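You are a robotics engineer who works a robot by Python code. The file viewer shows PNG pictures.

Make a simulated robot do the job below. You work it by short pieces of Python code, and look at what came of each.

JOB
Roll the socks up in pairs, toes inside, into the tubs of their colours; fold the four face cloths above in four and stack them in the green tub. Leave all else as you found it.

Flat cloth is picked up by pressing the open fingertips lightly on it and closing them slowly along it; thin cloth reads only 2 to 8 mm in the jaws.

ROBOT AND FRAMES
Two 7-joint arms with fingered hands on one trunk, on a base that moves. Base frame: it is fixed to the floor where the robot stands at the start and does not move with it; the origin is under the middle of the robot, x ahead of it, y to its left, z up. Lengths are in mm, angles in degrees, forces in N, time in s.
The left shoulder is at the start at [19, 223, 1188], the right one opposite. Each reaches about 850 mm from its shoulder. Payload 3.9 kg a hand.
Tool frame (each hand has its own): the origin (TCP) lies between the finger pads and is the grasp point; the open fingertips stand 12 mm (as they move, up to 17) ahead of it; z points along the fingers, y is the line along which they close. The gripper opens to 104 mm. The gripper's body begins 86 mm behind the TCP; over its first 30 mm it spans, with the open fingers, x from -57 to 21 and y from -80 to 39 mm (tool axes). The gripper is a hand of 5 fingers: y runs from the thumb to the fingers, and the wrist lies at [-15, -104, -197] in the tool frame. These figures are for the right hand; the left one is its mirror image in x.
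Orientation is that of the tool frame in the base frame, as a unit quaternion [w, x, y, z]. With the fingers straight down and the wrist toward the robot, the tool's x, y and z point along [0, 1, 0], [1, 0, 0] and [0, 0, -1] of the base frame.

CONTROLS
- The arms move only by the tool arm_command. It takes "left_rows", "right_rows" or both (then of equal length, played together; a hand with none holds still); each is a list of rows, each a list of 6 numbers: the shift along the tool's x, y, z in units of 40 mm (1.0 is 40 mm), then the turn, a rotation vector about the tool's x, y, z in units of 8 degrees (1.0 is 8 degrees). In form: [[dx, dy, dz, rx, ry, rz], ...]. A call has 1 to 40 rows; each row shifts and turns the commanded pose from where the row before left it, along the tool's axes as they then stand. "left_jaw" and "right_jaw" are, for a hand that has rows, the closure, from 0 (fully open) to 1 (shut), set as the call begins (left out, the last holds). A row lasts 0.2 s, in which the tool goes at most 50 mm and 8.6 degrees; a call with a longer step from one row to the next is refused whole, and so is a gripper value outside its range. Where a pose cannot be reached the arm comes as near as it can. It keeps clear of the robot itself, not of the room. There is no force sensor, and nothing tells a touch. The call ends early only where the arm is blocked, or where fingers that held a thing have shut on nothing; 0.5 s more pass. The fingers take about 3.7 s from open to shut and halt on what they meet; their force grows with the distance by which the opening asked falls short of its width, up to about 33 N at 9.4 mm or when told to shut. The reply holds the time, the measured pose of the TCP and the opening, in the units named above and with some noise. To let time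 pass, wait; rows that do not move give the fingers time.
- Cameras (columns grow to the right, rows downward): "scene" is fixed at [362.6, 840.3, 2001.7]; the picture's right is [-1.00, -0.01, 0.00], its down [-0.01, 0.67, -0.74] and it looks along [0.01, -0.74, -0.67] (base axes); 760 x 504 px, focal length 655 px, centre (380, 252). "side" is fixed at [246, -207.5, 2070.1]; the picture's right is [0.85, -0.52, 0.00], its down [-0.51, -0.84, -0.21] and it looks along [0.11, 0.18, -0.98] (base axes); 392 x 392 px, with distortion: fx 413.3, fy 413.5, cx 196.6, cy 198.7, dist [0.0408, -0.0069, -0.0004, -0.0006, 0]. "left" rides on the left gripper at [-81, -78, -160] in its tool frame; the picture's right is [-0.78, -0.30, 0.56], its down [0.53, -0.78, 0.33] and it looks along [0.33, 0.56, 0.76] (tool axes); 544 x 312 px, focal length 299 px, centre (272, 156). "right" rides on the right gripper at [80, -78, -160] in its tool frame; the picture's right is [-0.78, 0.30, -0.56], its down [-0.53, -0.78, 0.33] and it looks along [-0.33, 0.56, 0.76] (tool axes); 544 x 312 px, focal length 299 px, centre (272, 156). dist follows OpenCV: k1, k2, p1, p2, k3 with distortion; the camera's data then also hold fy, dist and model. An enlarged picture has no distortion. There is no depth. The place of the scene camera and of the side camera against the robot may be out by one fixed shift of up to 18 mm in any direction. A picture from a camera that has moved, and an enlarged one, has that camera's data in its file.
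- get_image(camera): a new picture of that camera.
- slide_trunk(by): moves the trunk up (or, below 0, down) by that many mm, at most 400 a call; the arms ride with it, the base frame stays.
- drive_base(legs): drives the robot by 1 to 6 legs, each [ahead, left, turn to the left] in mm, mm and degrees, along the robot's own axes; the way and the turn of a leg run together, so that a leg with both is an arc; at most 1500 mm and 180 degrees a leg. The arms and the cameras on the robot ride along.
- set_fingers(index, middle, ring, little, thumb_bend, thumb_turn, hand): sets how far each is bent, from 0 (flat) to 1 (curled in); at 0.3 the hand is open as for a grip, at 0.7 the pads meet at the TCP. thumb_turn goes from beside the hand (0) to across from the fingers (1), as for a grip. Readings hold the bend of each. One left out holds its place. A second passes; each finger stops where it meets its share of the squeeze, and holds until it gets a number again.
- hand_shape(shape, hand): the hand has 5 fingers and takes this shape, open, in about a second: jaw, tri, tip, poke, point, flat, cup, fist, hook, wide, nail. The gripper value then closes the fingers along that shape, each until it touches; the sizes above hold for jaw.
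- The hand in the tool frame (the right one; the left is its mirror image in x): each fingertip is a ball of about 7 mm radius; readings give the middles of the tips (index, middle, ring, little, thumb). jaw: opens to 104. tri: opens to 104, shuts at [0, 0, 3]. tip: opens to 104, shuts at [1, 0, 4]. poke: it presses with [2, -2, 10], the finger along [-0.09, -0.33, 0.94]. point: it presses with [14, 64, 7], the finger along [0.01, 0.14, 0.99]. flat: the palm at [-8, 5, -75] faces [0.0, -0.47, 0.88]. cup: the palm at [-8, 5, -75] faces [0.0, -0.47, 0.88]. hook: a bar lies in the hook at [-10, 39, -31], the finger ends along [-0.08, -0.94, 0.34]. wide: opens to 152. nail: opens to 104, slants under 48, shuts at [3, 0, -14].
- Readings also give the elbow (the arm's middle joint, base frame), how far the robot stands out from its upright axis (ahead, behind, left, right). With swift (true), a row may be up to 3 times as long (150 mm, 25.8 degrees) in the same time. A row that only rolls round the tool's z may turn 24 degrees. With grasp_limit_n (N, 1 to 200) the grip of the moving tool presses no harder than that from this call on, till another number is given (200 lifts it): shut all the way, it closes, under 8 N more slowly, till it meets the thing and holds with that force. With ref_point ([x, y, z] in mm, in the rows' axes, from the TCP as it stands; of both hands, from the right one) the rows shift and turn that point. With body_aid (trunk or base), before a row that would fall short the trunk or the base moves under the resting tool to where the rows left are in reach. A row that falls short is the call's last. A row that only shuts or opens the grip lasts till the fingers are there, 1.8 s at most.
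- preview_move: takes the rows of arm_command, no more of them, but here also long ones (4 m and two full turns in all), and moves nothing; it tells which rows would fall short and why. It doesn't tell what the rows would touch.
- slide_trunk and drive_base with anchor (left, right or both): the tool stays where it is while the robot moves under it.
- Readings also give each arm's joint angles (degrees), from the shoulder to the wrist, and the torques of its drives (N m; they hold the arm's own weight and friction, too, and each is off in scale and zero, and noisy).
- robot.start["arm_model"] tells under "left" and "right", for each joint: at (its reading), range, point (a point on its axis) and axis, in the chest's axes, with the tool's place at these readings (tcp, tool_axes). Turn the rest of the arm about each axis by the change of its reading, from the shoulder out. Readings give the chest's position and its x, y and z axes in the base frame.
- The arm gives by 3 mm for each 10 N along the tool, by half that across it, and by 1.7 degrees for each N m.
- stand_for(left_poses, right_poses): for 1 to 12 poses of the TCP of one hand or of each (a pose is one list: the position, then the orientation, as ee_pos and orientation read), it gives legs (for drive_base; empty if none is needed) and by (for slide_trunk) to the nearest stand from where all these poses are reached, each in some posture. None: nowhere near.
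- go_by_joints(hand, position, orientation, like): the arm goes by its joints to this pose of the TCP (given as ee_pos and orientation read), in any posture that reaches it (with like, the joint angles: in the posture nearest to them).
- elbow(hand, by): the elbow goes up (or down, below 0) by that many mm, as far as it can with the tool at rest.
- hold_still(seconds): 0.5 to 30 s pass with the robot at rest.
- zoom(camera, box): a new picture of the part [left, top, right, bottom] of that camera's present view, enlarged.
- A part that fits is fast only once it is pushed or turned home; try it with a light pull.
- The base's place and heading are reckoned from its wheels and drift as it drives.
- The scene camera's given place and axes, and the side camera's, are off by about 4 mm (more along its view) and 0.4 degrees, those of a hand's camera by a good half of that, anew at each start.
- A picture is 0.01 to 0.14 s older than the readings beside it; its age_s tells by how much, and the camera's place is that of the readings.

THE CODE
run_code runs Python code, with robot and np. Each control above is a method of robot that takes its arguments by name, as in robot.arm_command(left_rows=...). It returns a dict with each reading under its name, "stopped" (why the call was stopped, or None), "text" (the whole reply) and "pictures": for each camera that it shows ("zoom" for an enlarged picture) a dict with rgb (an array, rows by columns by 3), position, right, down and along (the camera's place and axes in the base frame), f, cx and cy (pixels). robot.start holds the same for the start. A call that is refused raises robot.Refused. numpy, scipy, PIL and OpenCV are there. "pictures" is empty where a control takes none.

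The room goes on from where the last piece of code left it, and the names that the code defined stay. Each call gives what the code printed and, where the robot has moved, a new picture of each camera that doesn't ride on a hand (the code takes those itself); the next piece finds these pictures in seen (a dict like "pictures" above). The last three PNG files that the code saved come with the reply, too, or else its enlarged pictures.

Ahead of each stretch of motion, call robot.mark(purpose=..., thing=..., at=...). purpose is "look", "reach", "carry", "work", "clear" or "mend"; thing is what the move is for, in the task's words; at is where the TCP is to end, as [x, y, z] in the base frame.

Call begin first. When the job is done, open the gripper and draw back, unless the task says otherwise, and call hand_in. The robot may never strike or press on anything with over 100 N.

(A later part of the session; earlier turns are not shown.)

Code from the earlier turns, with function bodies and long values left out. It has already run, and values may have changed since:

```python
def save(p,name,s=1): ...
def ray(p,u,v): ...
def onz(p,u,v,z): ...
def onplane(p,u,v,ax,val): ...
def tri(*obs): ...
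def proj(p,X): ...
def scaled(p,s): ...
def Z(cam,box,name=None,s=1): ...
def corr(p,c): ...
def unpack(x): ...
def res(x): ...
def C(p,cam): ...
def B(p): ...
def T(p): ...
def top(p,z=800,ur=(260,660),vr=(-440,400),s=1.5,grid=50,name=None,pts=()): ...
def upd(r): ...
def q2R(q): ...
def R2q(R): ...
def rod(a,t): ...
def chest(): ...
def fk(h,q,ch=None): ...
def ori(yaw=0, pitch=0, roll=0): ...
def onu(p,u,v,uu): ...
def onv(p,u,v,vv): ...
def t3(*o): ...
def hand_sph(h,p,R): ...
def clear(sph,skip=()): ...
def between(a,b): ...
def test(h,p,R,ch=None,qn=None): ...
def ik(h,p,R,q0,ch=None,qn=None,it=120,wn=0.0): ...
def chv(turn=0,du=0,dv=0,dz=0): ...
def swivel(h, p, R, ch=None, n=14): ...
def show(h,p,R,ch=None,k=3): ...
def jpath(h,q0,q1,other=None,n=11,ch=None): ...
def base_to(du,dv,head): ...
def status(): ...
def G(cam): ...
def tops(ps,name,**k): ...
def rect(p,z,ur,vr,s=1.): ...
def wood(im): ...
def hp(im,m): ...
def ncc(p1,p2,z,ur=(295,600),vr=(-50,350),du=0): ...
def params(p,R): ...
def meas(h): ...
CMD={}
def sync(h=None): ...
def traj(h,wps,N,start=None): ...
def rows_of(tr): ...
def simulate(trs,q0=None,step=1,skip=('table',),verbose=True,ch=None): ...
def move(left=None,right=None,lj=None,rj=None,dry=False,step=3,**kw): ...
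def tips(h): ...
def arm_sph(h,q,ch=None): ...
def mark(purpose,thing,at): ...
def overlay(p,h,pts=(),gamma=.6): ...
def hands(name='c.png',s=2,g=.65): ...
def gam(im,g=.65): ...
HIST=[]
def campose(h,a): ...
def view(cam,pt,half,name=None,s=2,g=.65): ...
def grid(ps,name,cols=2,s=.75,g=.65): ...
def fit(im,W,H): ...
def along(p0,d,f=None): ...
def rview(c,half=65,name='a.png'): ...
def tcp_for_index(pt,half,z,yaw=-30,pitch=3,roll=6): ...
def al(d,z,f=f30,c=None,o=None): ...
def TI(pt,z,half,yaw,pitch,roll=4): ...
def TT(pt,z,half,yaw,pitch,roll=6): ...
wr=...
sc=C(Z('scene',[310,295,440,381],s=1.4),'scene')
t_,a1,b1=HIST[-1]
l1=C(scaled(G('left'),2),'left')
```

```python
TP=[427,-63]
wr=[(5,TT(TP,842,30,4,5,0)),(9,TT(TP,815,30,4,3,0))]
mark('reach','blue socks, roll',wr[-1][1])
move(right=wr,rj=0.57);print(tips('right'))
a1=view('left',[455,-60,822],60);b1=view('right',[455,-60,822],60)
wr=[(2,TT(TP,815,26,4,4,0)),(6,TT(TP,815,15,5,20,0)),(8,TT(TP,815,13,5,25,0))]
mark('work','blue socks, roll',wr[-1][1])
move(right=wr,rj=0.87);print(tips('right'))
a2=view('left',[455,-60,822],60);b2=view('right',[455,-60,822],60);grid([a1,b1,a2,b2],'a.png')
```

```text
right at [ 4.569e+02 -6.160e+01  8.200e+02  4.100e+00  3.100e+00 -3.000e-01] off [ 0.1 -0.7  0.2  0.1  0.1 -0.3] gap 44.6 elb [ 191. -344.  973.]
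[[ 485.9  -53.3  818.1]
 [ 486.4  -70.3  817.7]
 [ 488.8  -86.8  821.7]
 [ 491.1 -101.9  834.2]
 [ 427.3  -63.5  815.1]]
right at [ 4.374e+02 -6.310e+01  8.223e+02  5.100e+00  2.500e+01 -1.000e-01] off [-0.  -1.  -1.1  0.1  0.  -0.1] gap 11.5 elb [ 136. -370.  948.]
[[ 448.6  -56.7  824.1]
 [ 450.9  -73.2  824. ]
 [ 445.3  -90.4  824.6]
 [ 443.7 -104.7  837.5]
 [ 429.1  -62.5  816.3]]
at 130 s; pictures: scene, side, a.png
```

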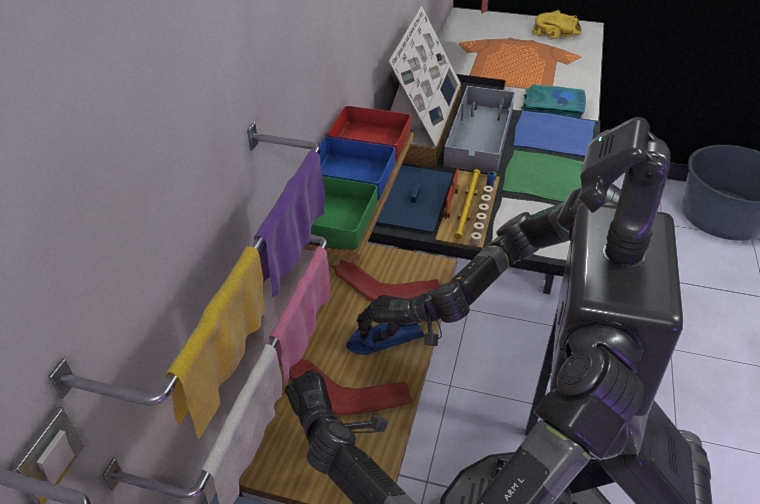

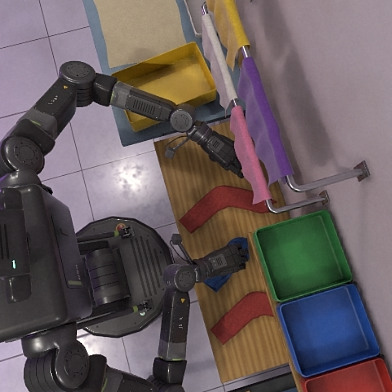

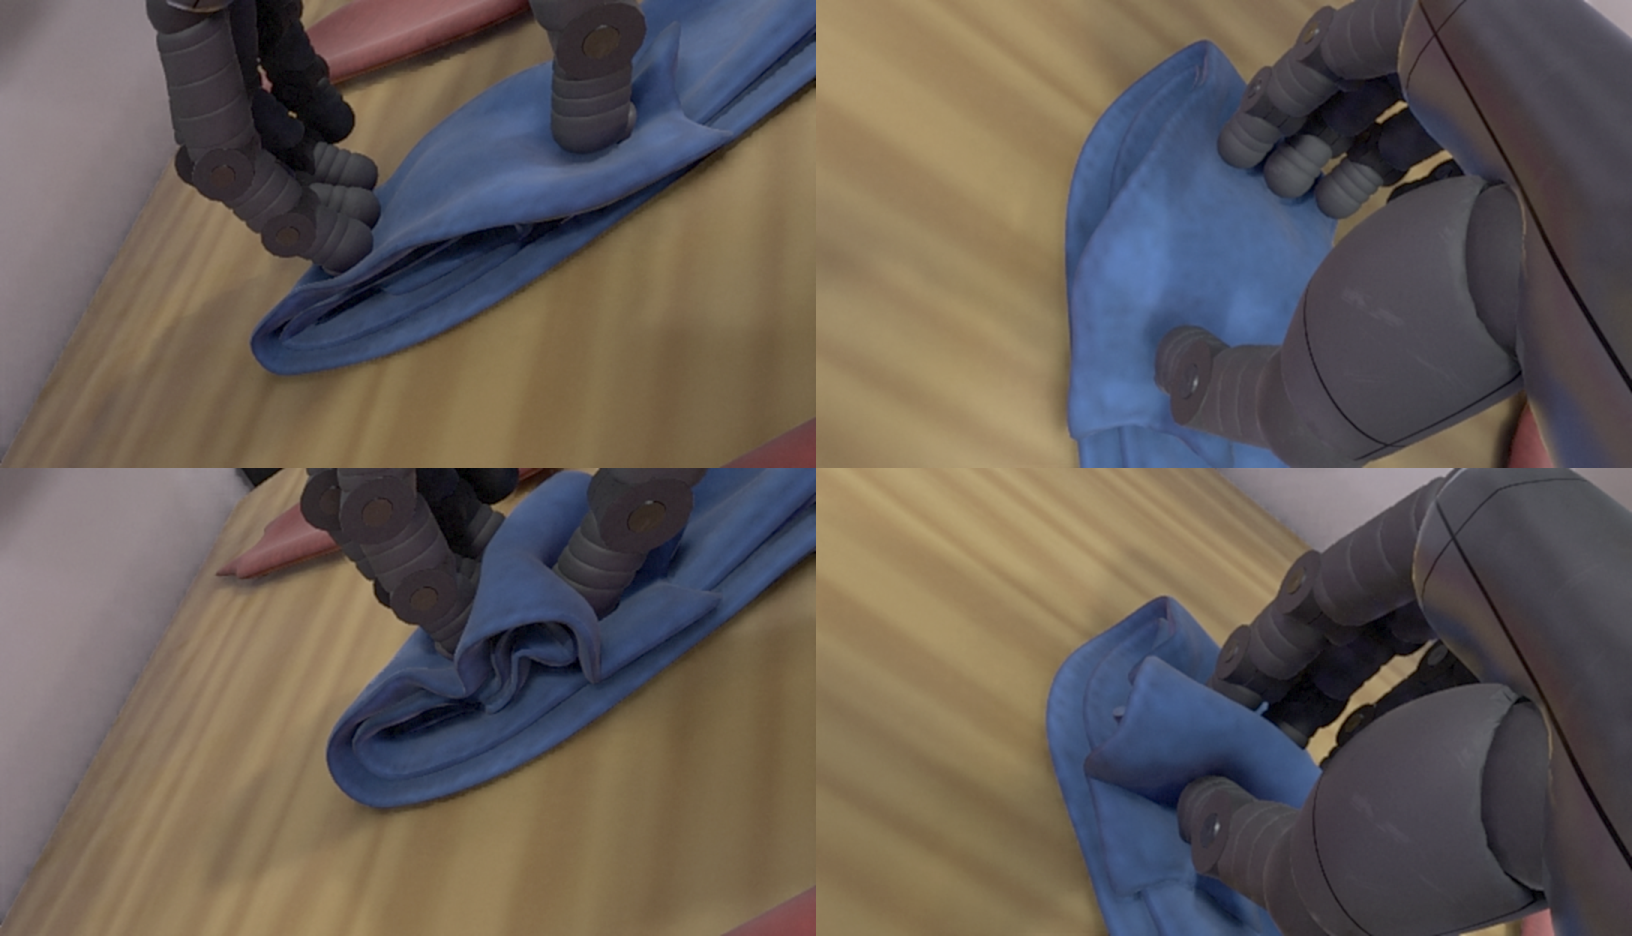

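```python
c0=CMD['right'].copy()
move(right=[(3,list(c0))],rj=1,grasp_limit_n=5)
wr=[(5,[444,-62,852,8,48,0]),(9,[426,-65,849,14,56,0])]
simulate({'right':traj('right',wr,9)},step=4,skip=())
mark('work','blue socks, roll',wr[-1][1])
move(right=wr);print(tips('right'))
rview([440,-62,828],60);
```

```text
right at [ 4.367e+02 -6.270e+01  8.224e+02  5.100e+00  2.490e+01 -1.000e-01] off [-0.7 -0.6 -1.   0.1 -0.1 -0.1] gap 9.1 elb [ 136. -370.  948.]
 0 r [ 32  34 -66 115 -17 -69  72] e0 [(22, 'table', 'thm'), (83, 'rtable', 'elb')] | (185, 'fm', 'kn')
 4 r [ 26  36 -67 114 -44 -61  86] e0 [(26, 'table', 'thm'), (70, 'rtable', 'elb')] | (184, 'fm', 'fm')
 8 r [ 21  39 -69 110 -68 -53 103] e0 [(14, 'table', 'thm'), (64, 'rtable', 'elb')] | (196, 'fm', 'fm')
 9 r [ 21  40 -69 110 -69 -53 105] e0 [(13, 'table', 'thm'), (64, 'rtable', 'elb')] | (198, 'fm', 'fm')
right at [ 4.256e+02 -6.600e+01  8.484e+02  1.420e+01  5.590e+01 -3.000e-01] off [-0.4 -1.  -0.6  0.2 -0.1 -0.3] gap 8.6 elb [  82. -399.  943.]
[[ 433.4  -58.   855.3]
 [ 437.6  -73.7  854.4]
 [ 435.7  -92.   852.5]
 [ 430.4 -109.   861.8]
 [ 421.2  -67.6  839.4]]
at 134 s; pictures: scene, side, a.png
```

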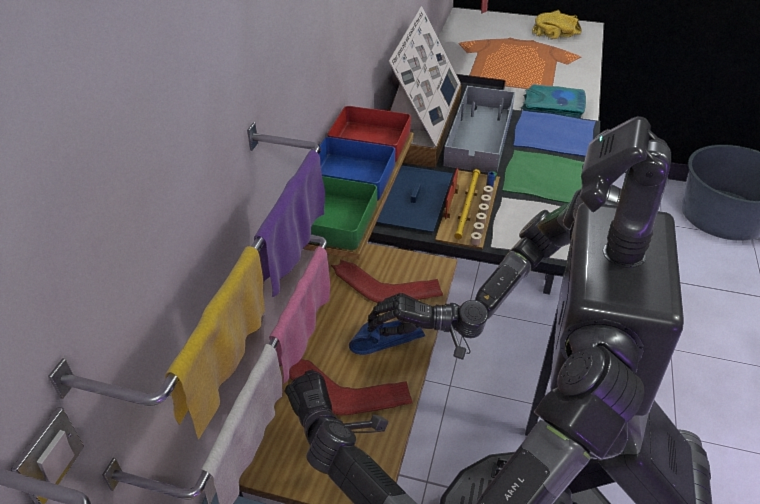

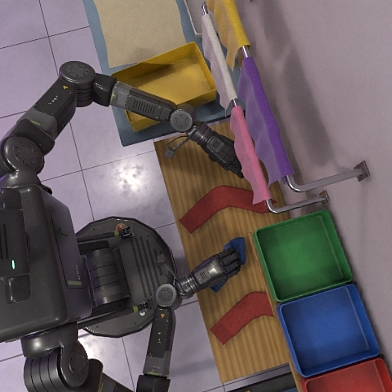

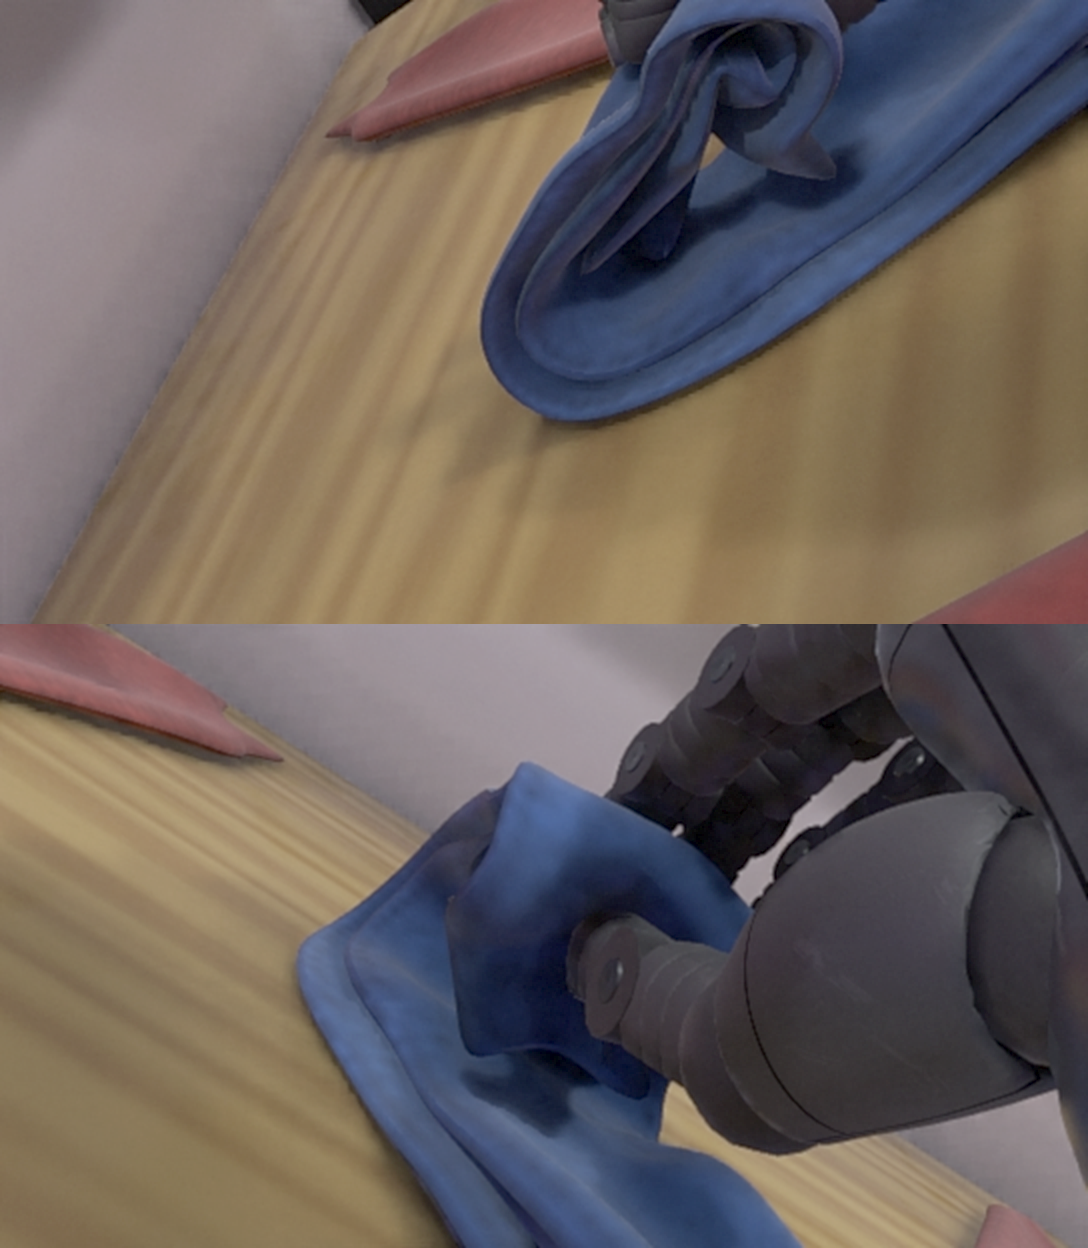

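```python
wr=[(7,[486,-58,849,8,56,0]),(10,[479,-57,838,10,54,0]),(13,[463,-58,830,14,47,0])]
simulate({'right':traj('right',wr,13)},step=4,skip=())
mark('work','blue socks, roll',wr[-1][1])
move(right=wr);print(tips('right'))
rview([470,-58,825],55);
```

```text
0 r [ 21  40 -70 110 -69 -53 105] e0 [(13, 'table', 'thm'), (65, 'rtable', 'elb')] | (198, 'fm', 'fm')
 4 r [ 24  35 -68 104 -66 -54 103] e0 [(13, 'table', 'thm'), (68, 'rtable', 'elb')] | (183, 'fm', 'fm')
 8 r [ 26  32 -67 100 -64 -54 102] e0 [(11, 'table', 'thm'), (75, 'rtable', 'elb')] | (176, 'fm', 'fm')
12 r [ 27  36 -68 105 -55 -49  97] e0 [(3, 'table', 'thm'), (72, 'rtable', 'elb')] | (179, 'fm', 'fm')
13 r [ 27  37 -68 106 -52 -49  95] e0 [(4, 'table', 'thm'), (73, 'rtable', 'elb')] | (179, 'fm', 'fm')
right at [ 4.631e+02 -5.930e+01  8.295e+02  1.430e+01  4.690e+01 -2.000e-01] off [ 0.1 -1.3 -0.5  0.3 -0.1 -0.2] gap 7.7 elb [ 111. -386.  945.]
[[ 471.7  -51.   834.8]
 [ 475.1  -68.3  833.7]
 [ 473.8  -85.1  833. ]
 [ 470.1 -101.7  843.6]
 [ 457.3  -61.2  821.3]]
at 137 s; pictures: scene, side, a.png
```

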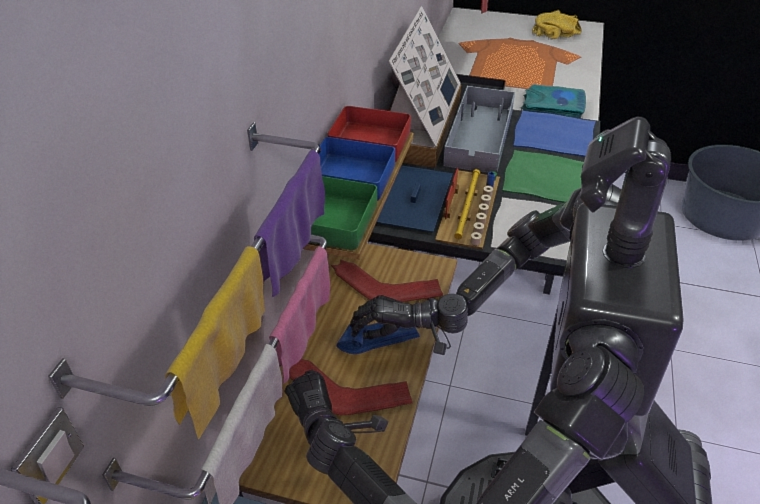

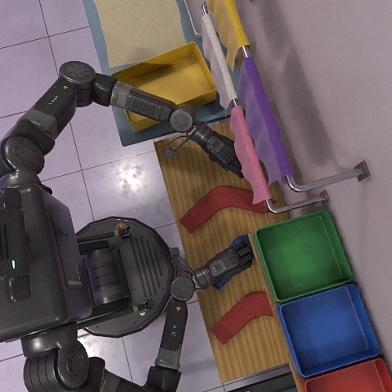

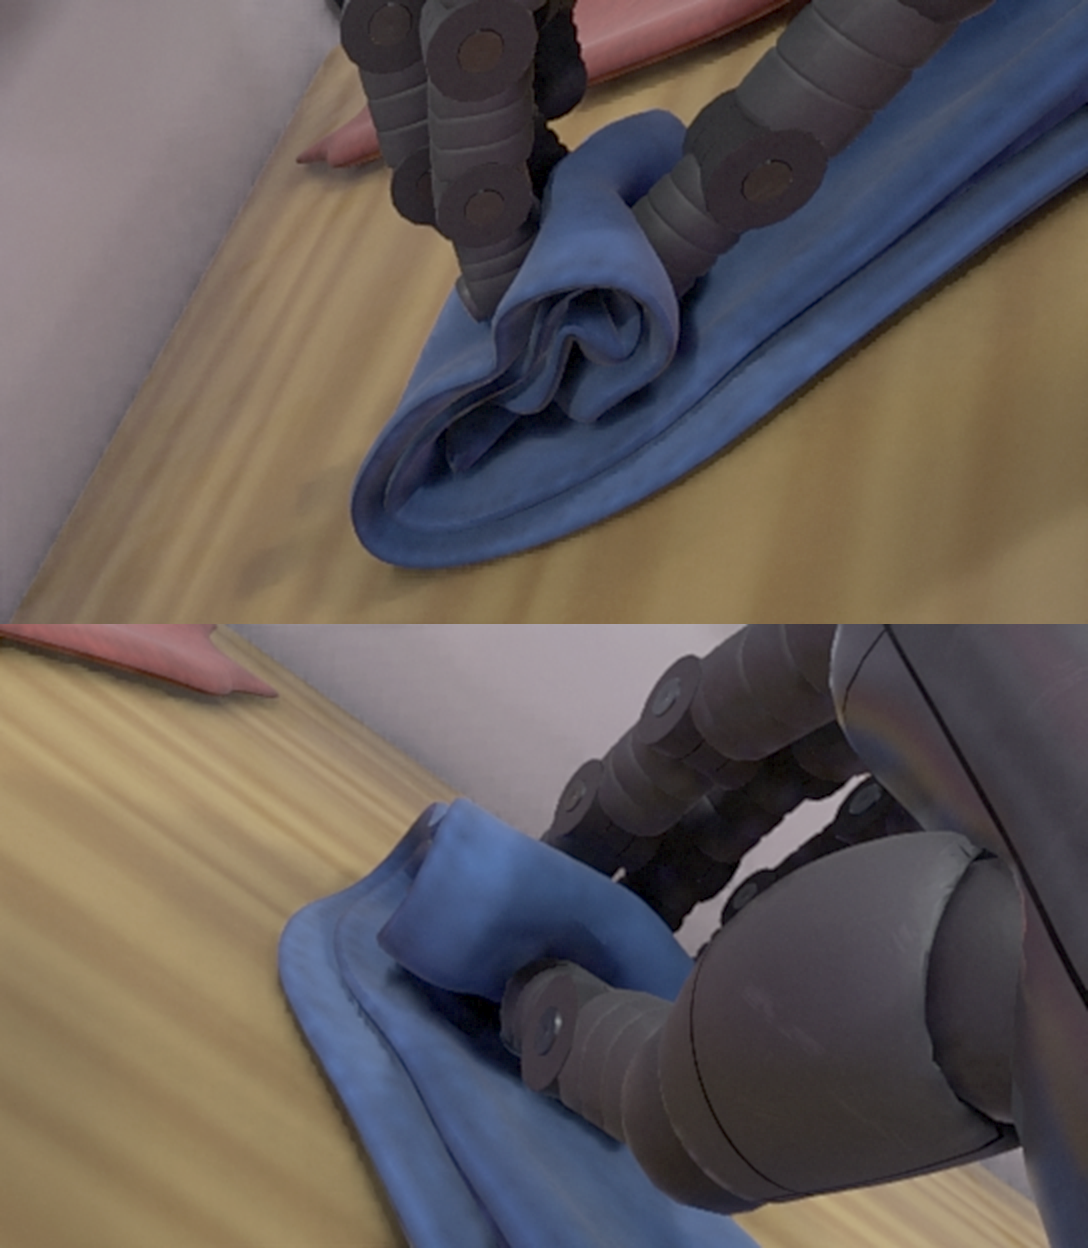

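```python
wr=[(2,TI([473,-57],835,15,14,38,0)),(5,TI([470,-58],833,22,14,18,0)),(7,TI([469,-58],831,25,14,6,0)),(11,TI([478,-56],866,26,14,8,0))]
mark('clear','blue socks, roll',wr[-1][1])
move(right=wr,rj=0.6,grasp_limit_n=10);print(tips('right'))
rview([470,-58,822],60);
sc=C(Z('scene',[310,295,440,381],s=1.4),'scene');t_,a1,b1=HIST[-1]
tops([b1,sc],'b.png',z=820,ur=(300,540),vr=(-160,10),s=3.2,grid=20)
```

```text
right at [ 4.523e+02 -6.300e+01  8.645e+02  1.430e+01  7.900e+00 -1.000e-01] off [-0.2 -0.6 -1.5  0.3 -0.1 -0.1] gap 42.0 elb [ 205. -386. 1023.]
[[478.6 -50.2 863.6]
 [482.5 -66.3 865.1]
 [486.  -82.7 868.8]
 [490.6 -97.3 880.5]
 [424.9 -70.1 857.3]]
at 140 s; pictures: scene, side, a.png, b.png
```

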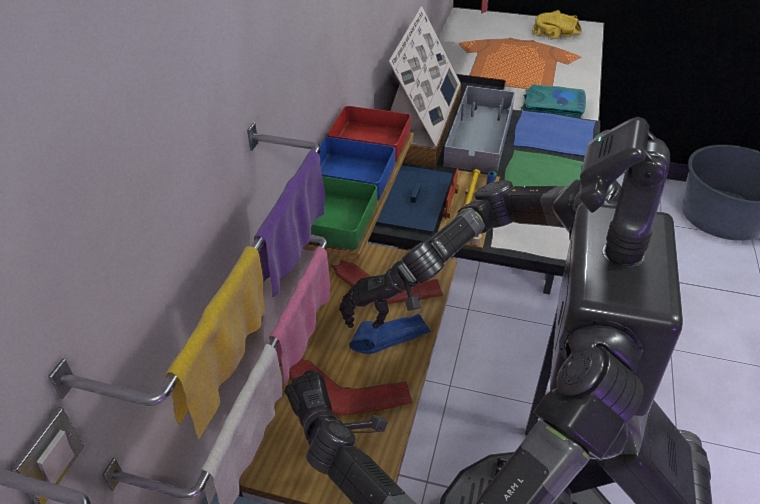

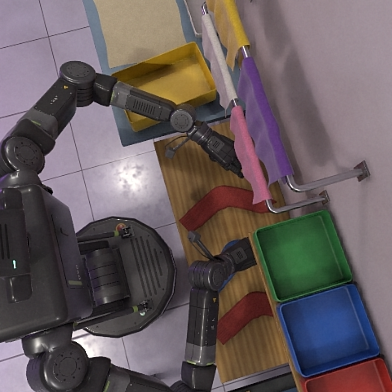

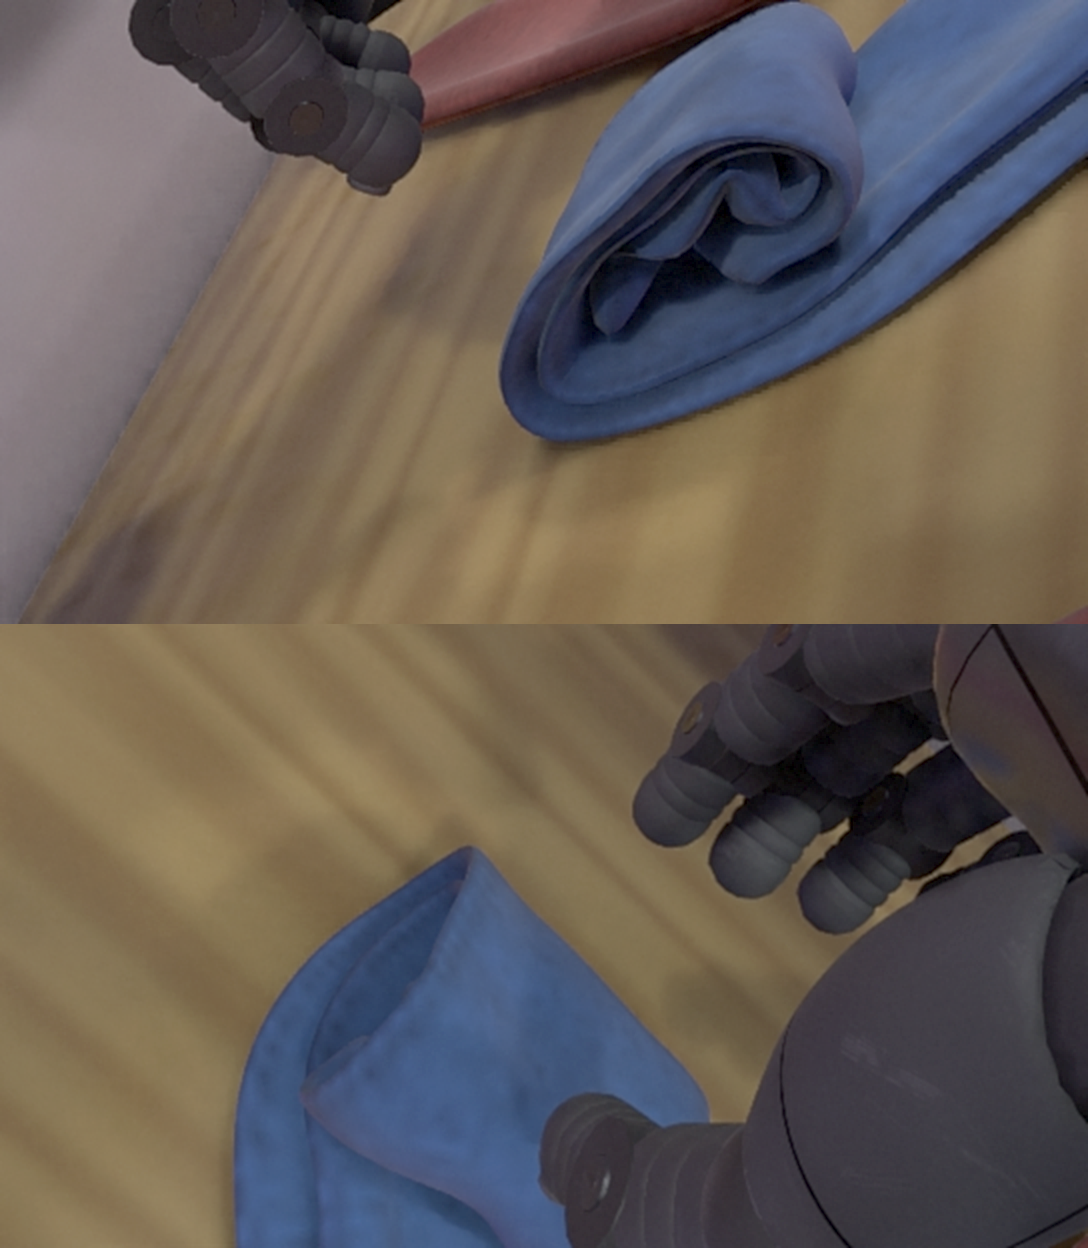

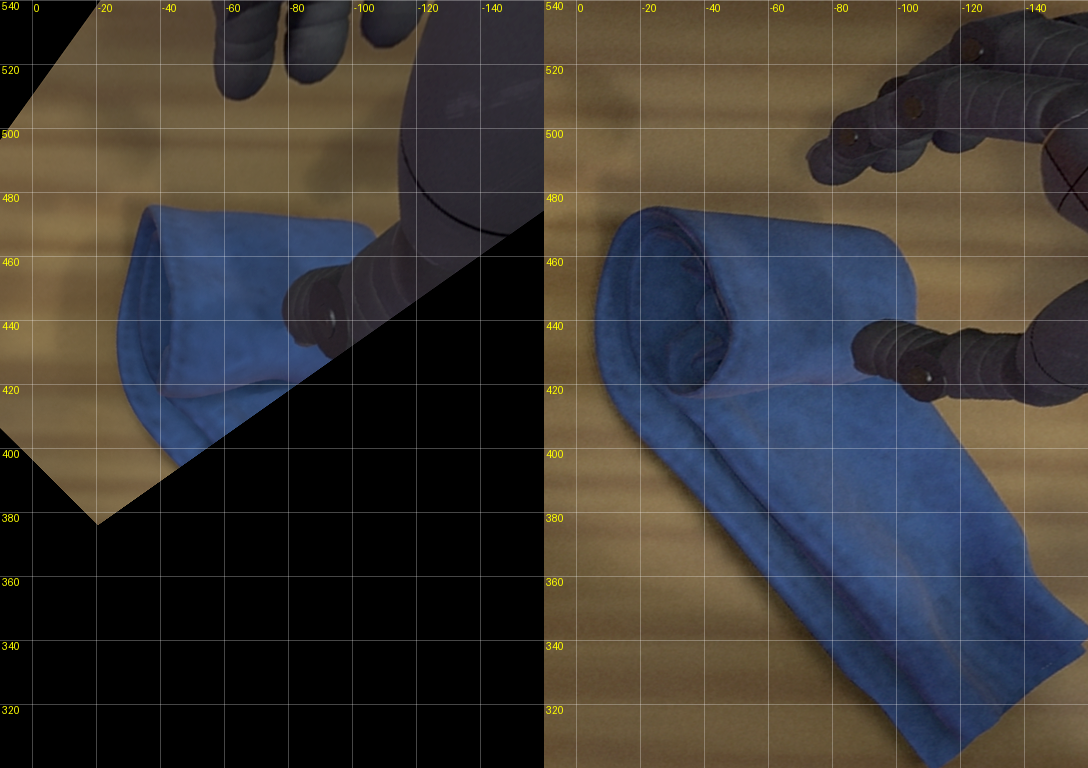

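```python
TP=[443,-67]
wr=[(4,TT(TP,850,24,10,0,0)),(9,TT(TP,817,24,10,-9,0))]
simulate({'right':traj('right',wr,9)},step=3)
mark('reach','blue socks, roll',wr[-1][1])
move(right=wr,rj=0.67);print(tips('right'))
a1=view('left',[455,-60,822],60);b1=view('right',[455,-60,822],60)
wr=[(2,TT(TP,817,20,10,-5,0)),(6,TT(TP,817,14,12,18,0)),(8,TT(TP,817,13,12,24,0))]
mark('work','blue socks, roll',wr[-1][1])
move(right=wr,rj=0.87);print(tips('right'))
a2=view('left',[455,-60,822],60);b2=view('right',[455,-60,822],60);grid([a1,b1,a2,b2],'a.png')
```

```text
0 r [ 53  37 -70 113  22 -71  60] e0 [(64, 'shelf', 'heel'), (72, 'bracket', 'heel')] | (170, 'fm', 'fm')
 3 r [ 55  34 -70 107  28 -75  58] e0 [(47, 'shelf', 'flange'), (59, 'bracket', 'flange')] | (166, 'fm', 'kn')
 6 r [ 56  31 -70 100  34 -76  55] e0 [(28, 'shelf', 'wrist'), (43, 'tubs', 'wrist')] | (165, 'kn', 'cam')
 9 r [ 56  29 -70  95  38 -75  53] e0 [(23, 'shelf', 'wrist'), (37, 'bracket', 'wrist')] | (152, 'kn', 'cam')
right at [467.1 -63.1 818.1  10.3  -9.3  -0. ] off [ 0.3 -0.3  1.7  0.3 -0.3 -0. ] gap 35.3 elb [ 233. -346. 1025.]
[[ 488.2  -53.1  810.1]
 [ 492.   -69.5  810.2]
 [ 496.1  -86.2  814.3]
 [ 502.5 -100.1  825.5]
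 [ 443.1  -67.1  819.5]]
right at [ 4.528e+02 -6.550e+01  8.255e+02  1.230e+01  2.400e+01 -2.000e-01] off [-0.5 -0.7  0.3  0.3  0.  -0.2] gap 11.3 elb [ 161. -394.  984.]
[[ 463.5  -56.8  827.1]
 [ 466.2  -73.8  826.5]
 [ 465.1  -91.9  828.6]
 [ 465.2 -105.5  840.1]
 [ 445.2  -66.4  821.9]]
at 145 s; pictures: scene, side, a.png
```

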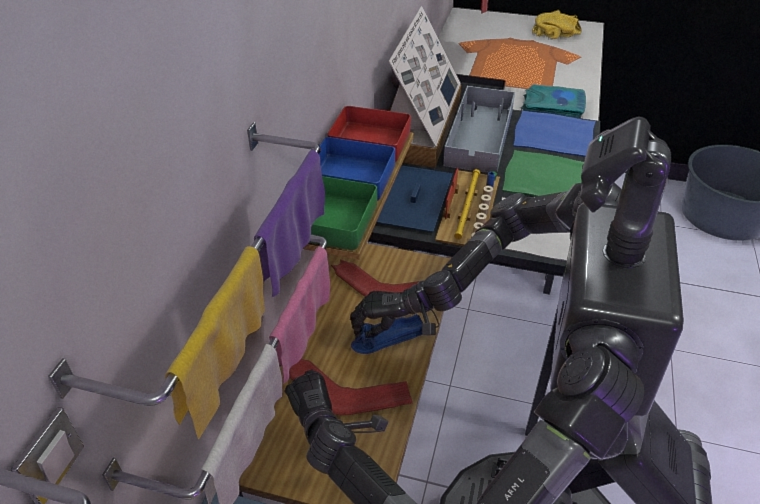

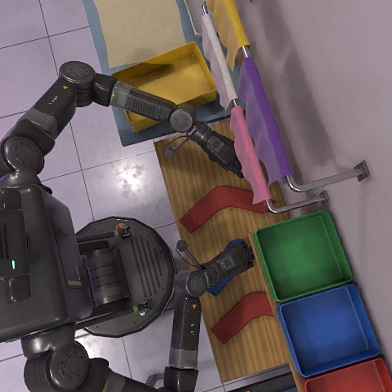

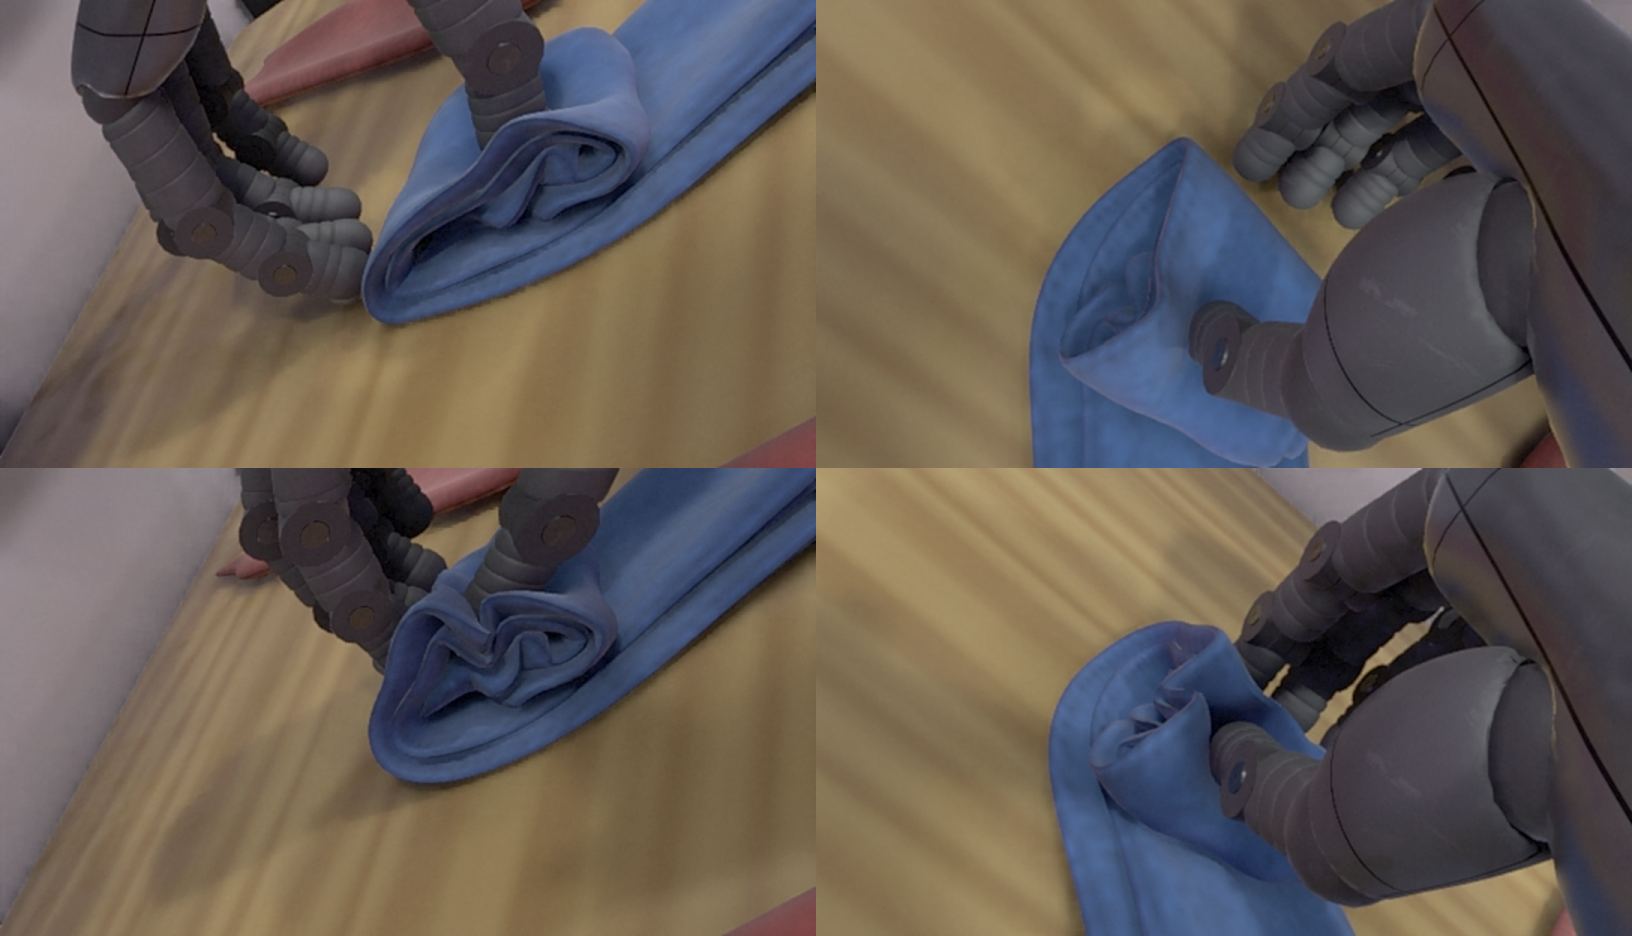

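```python
c0=CMD['right'].copy()
move(right=[(3,list(c0))],rj=1,grasp_limit_n=5)
wr=[(6,[508,-58,838,16,36,0]),(10,[505,-60,858,20,54,0]),(13,[488,-66,857,24,58,0])]
simulate({'right':traj('right',wr,13)},step=4,skip=())
mark('work','blue socks, roll',wr[-1][1])
move(right=wr);print(tips('right'))
rview([490,-62,830],60);
sc=C(Z('scene',[310,295,440,381],s=1.4),'scene');save(gam(sc['rgb'],.8),'b.png')
```

```text
right at [ 4.529e+02 -6.540e+01  8.259e+02  1.230e+01  2.400e+01 -2.000e-01] off [-0.4 -0.6  0.7  0.3  0.  -0.2] gap 7.0 elb [ 161. -394.  984.]
 0 r [ 40  39 -73 113  -9 -60  74] e0 [(25, 'table', 'thm'), (105, 'rtable', 'elb')] | (182, 'fm', 'fm')
 4 r [ 41  37 -72 106 -15 -51  76] e0 [(24, 'table', 'thm'), (98, 'wall', 'fm')] | (173, 'fm', 'kn')
 8 r [ 33  37 -65 102 -42 -39  90] e0 [(25, 'table', 'thm'), (86, 'rtable', 'elb')] | (173, 'fm', 'fm')
12 r [ 24  38 -59  99 -77 -31 117] e0 [(20, 'table', 'thm'), (69, 'rtable', 'elb')] | (183, 'fm', 'fm')
13 r [ 23  38 -59  99 -80 -31 120] e0 [(19, 'table', 'thm'), (69, 'rtable', 'elb')] | (185, 'fm', 'fm')
right at [ 4.870e+02 -6.710e+01  8.558e+02  2.450e+01  5.800e+01 -4.000e-01] off [-1.  -1.1 -1.2  0.5 -0.  -0.4] gap 5.3 elb [  95. -394.  943.]
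[[ 493.   -58.2  861.6]
 [ 497.8  -74.   860.1]
 [ 500.   -91.8  859.1]
 [ 497.8 -109.2  866.7]
 [ 484.3  -68.   846.9]]
at 149 s; pictures: scene, side, a.png, b.png
```

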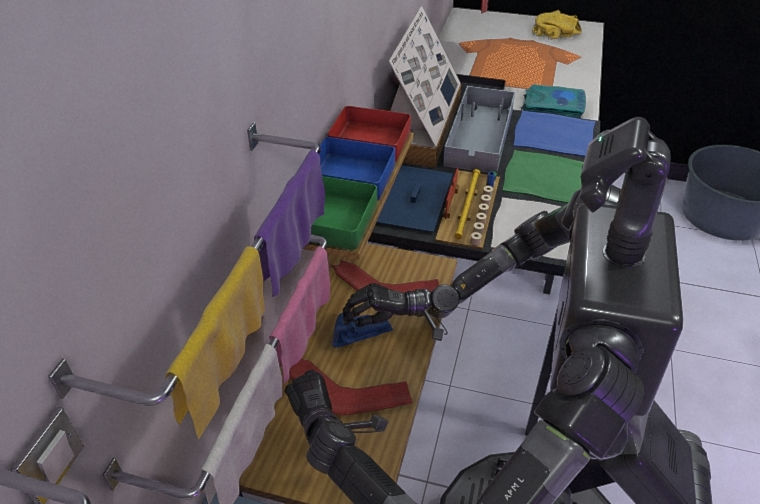

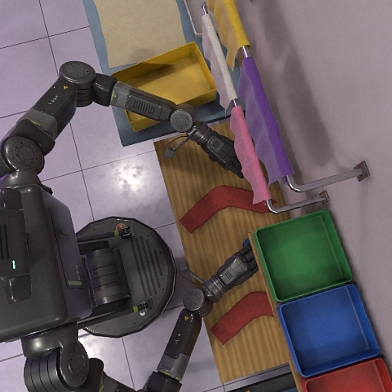

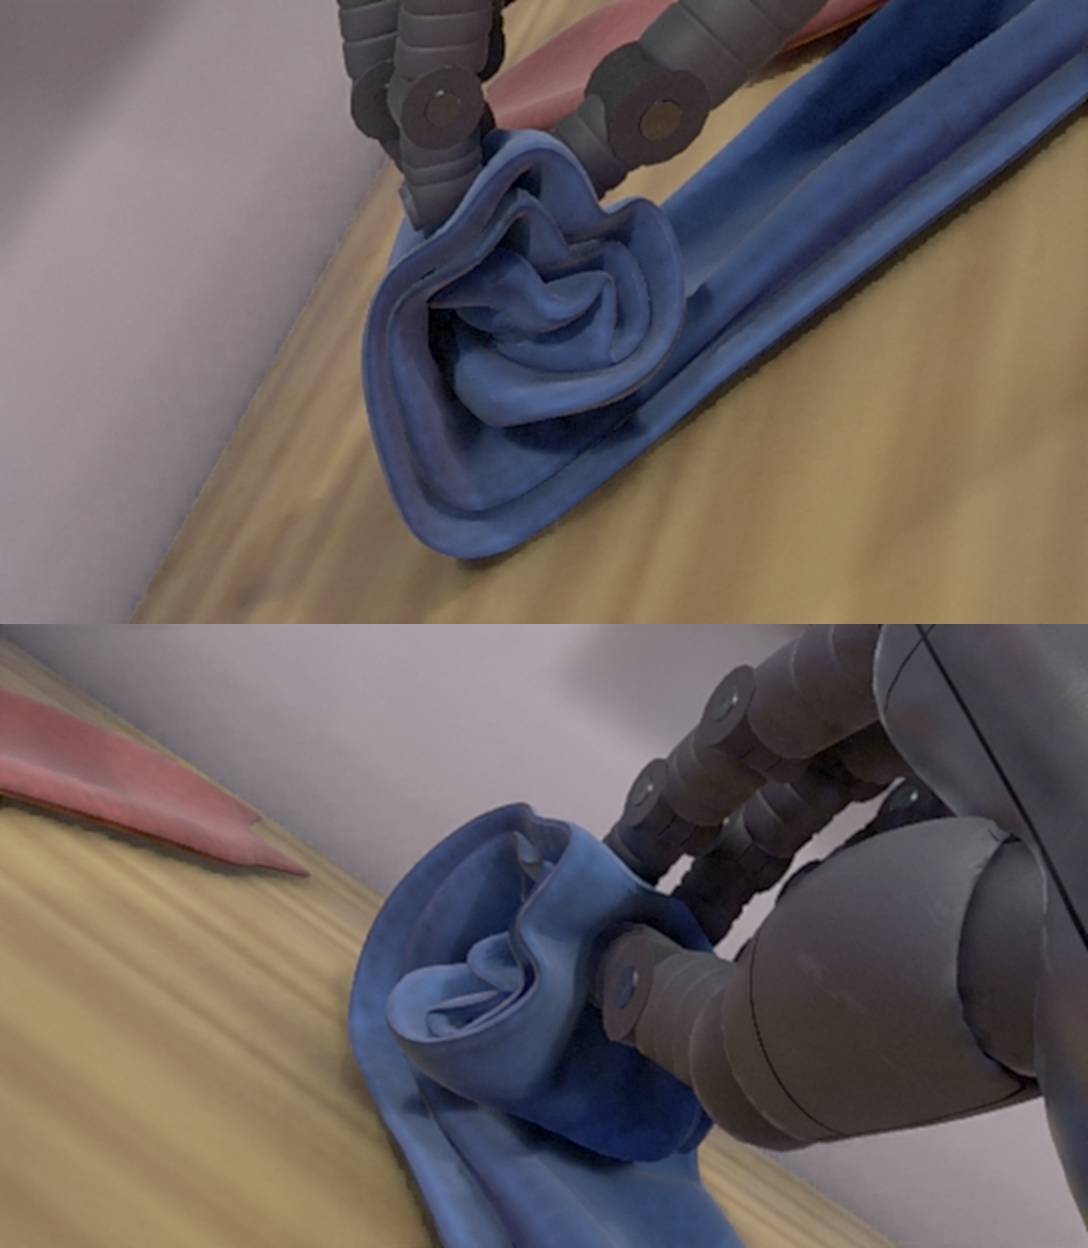

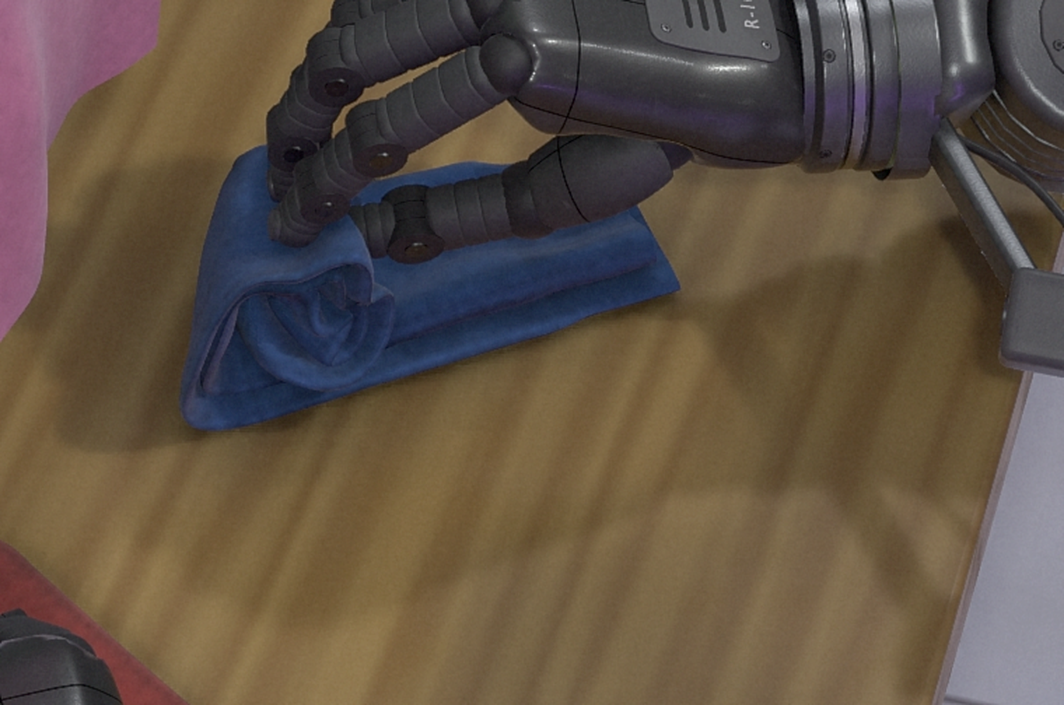

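```python
print([T(onz(sc,u,v,806)).round() for u,v in((679,288),(200,425),(635,208))])
wr=[(4,[468,-78,848,28,56,0]),(8,[452,-88,834,30,49,0])]
simulate({'right':traj('right',wr,8)},step=4,skip=())
mark('work','blue socks, roll',wr[-1][1])
move(right=wr);print(tips('right'))
rview([470,-72,822],60);
sc=C(Z('scene',[310,295,440,381],s=1.4),'scene');save(gam(sc['rgb'],.8),'b.png')
```

```text
[array([ 391., -105.,  806.]), array([511., -18., 806.]), array([ 412., -132.,  806.])]
 0 r [ 23  38 -59  99 -80 -31 120] e0 [(19, 'table', 'thm'), (68, 'rtable', 'elb')] | (185, 'fm', 'fm')
 4 r [ 22  43 -60 101 -84 -28 126] e0 [(12, 'table', 'thm'), (73, 'rtable', 'elb')] | (199, 'fm', 'fm')
 8 r [ 23  47 -61 105 -71 -24 116] e0 [(5, 'table', 'thm'), (85, 'rtable', 'elb')] | (209, 'fm', 'fm')
right at [ 4.514e+02 -8.950e+01  8.332e+02  3.020e+01  4.900e+01 -1.000e-01] off [-0.6 -1.5 -0.8  0.2 -0.  -0.1] gap 5.3 elb [  83. -433.  974.]
[[ 456.2  -79.7  837.3]
 [ 463.4  -95.   836.3]
 [ 466.7 -112.8  835. ]
 [ 468.1 -129.4  845. ]
 [ 447.7  -91.3  824.8]]
at 151 s; pictures: scene, side, a.png, b.png
```

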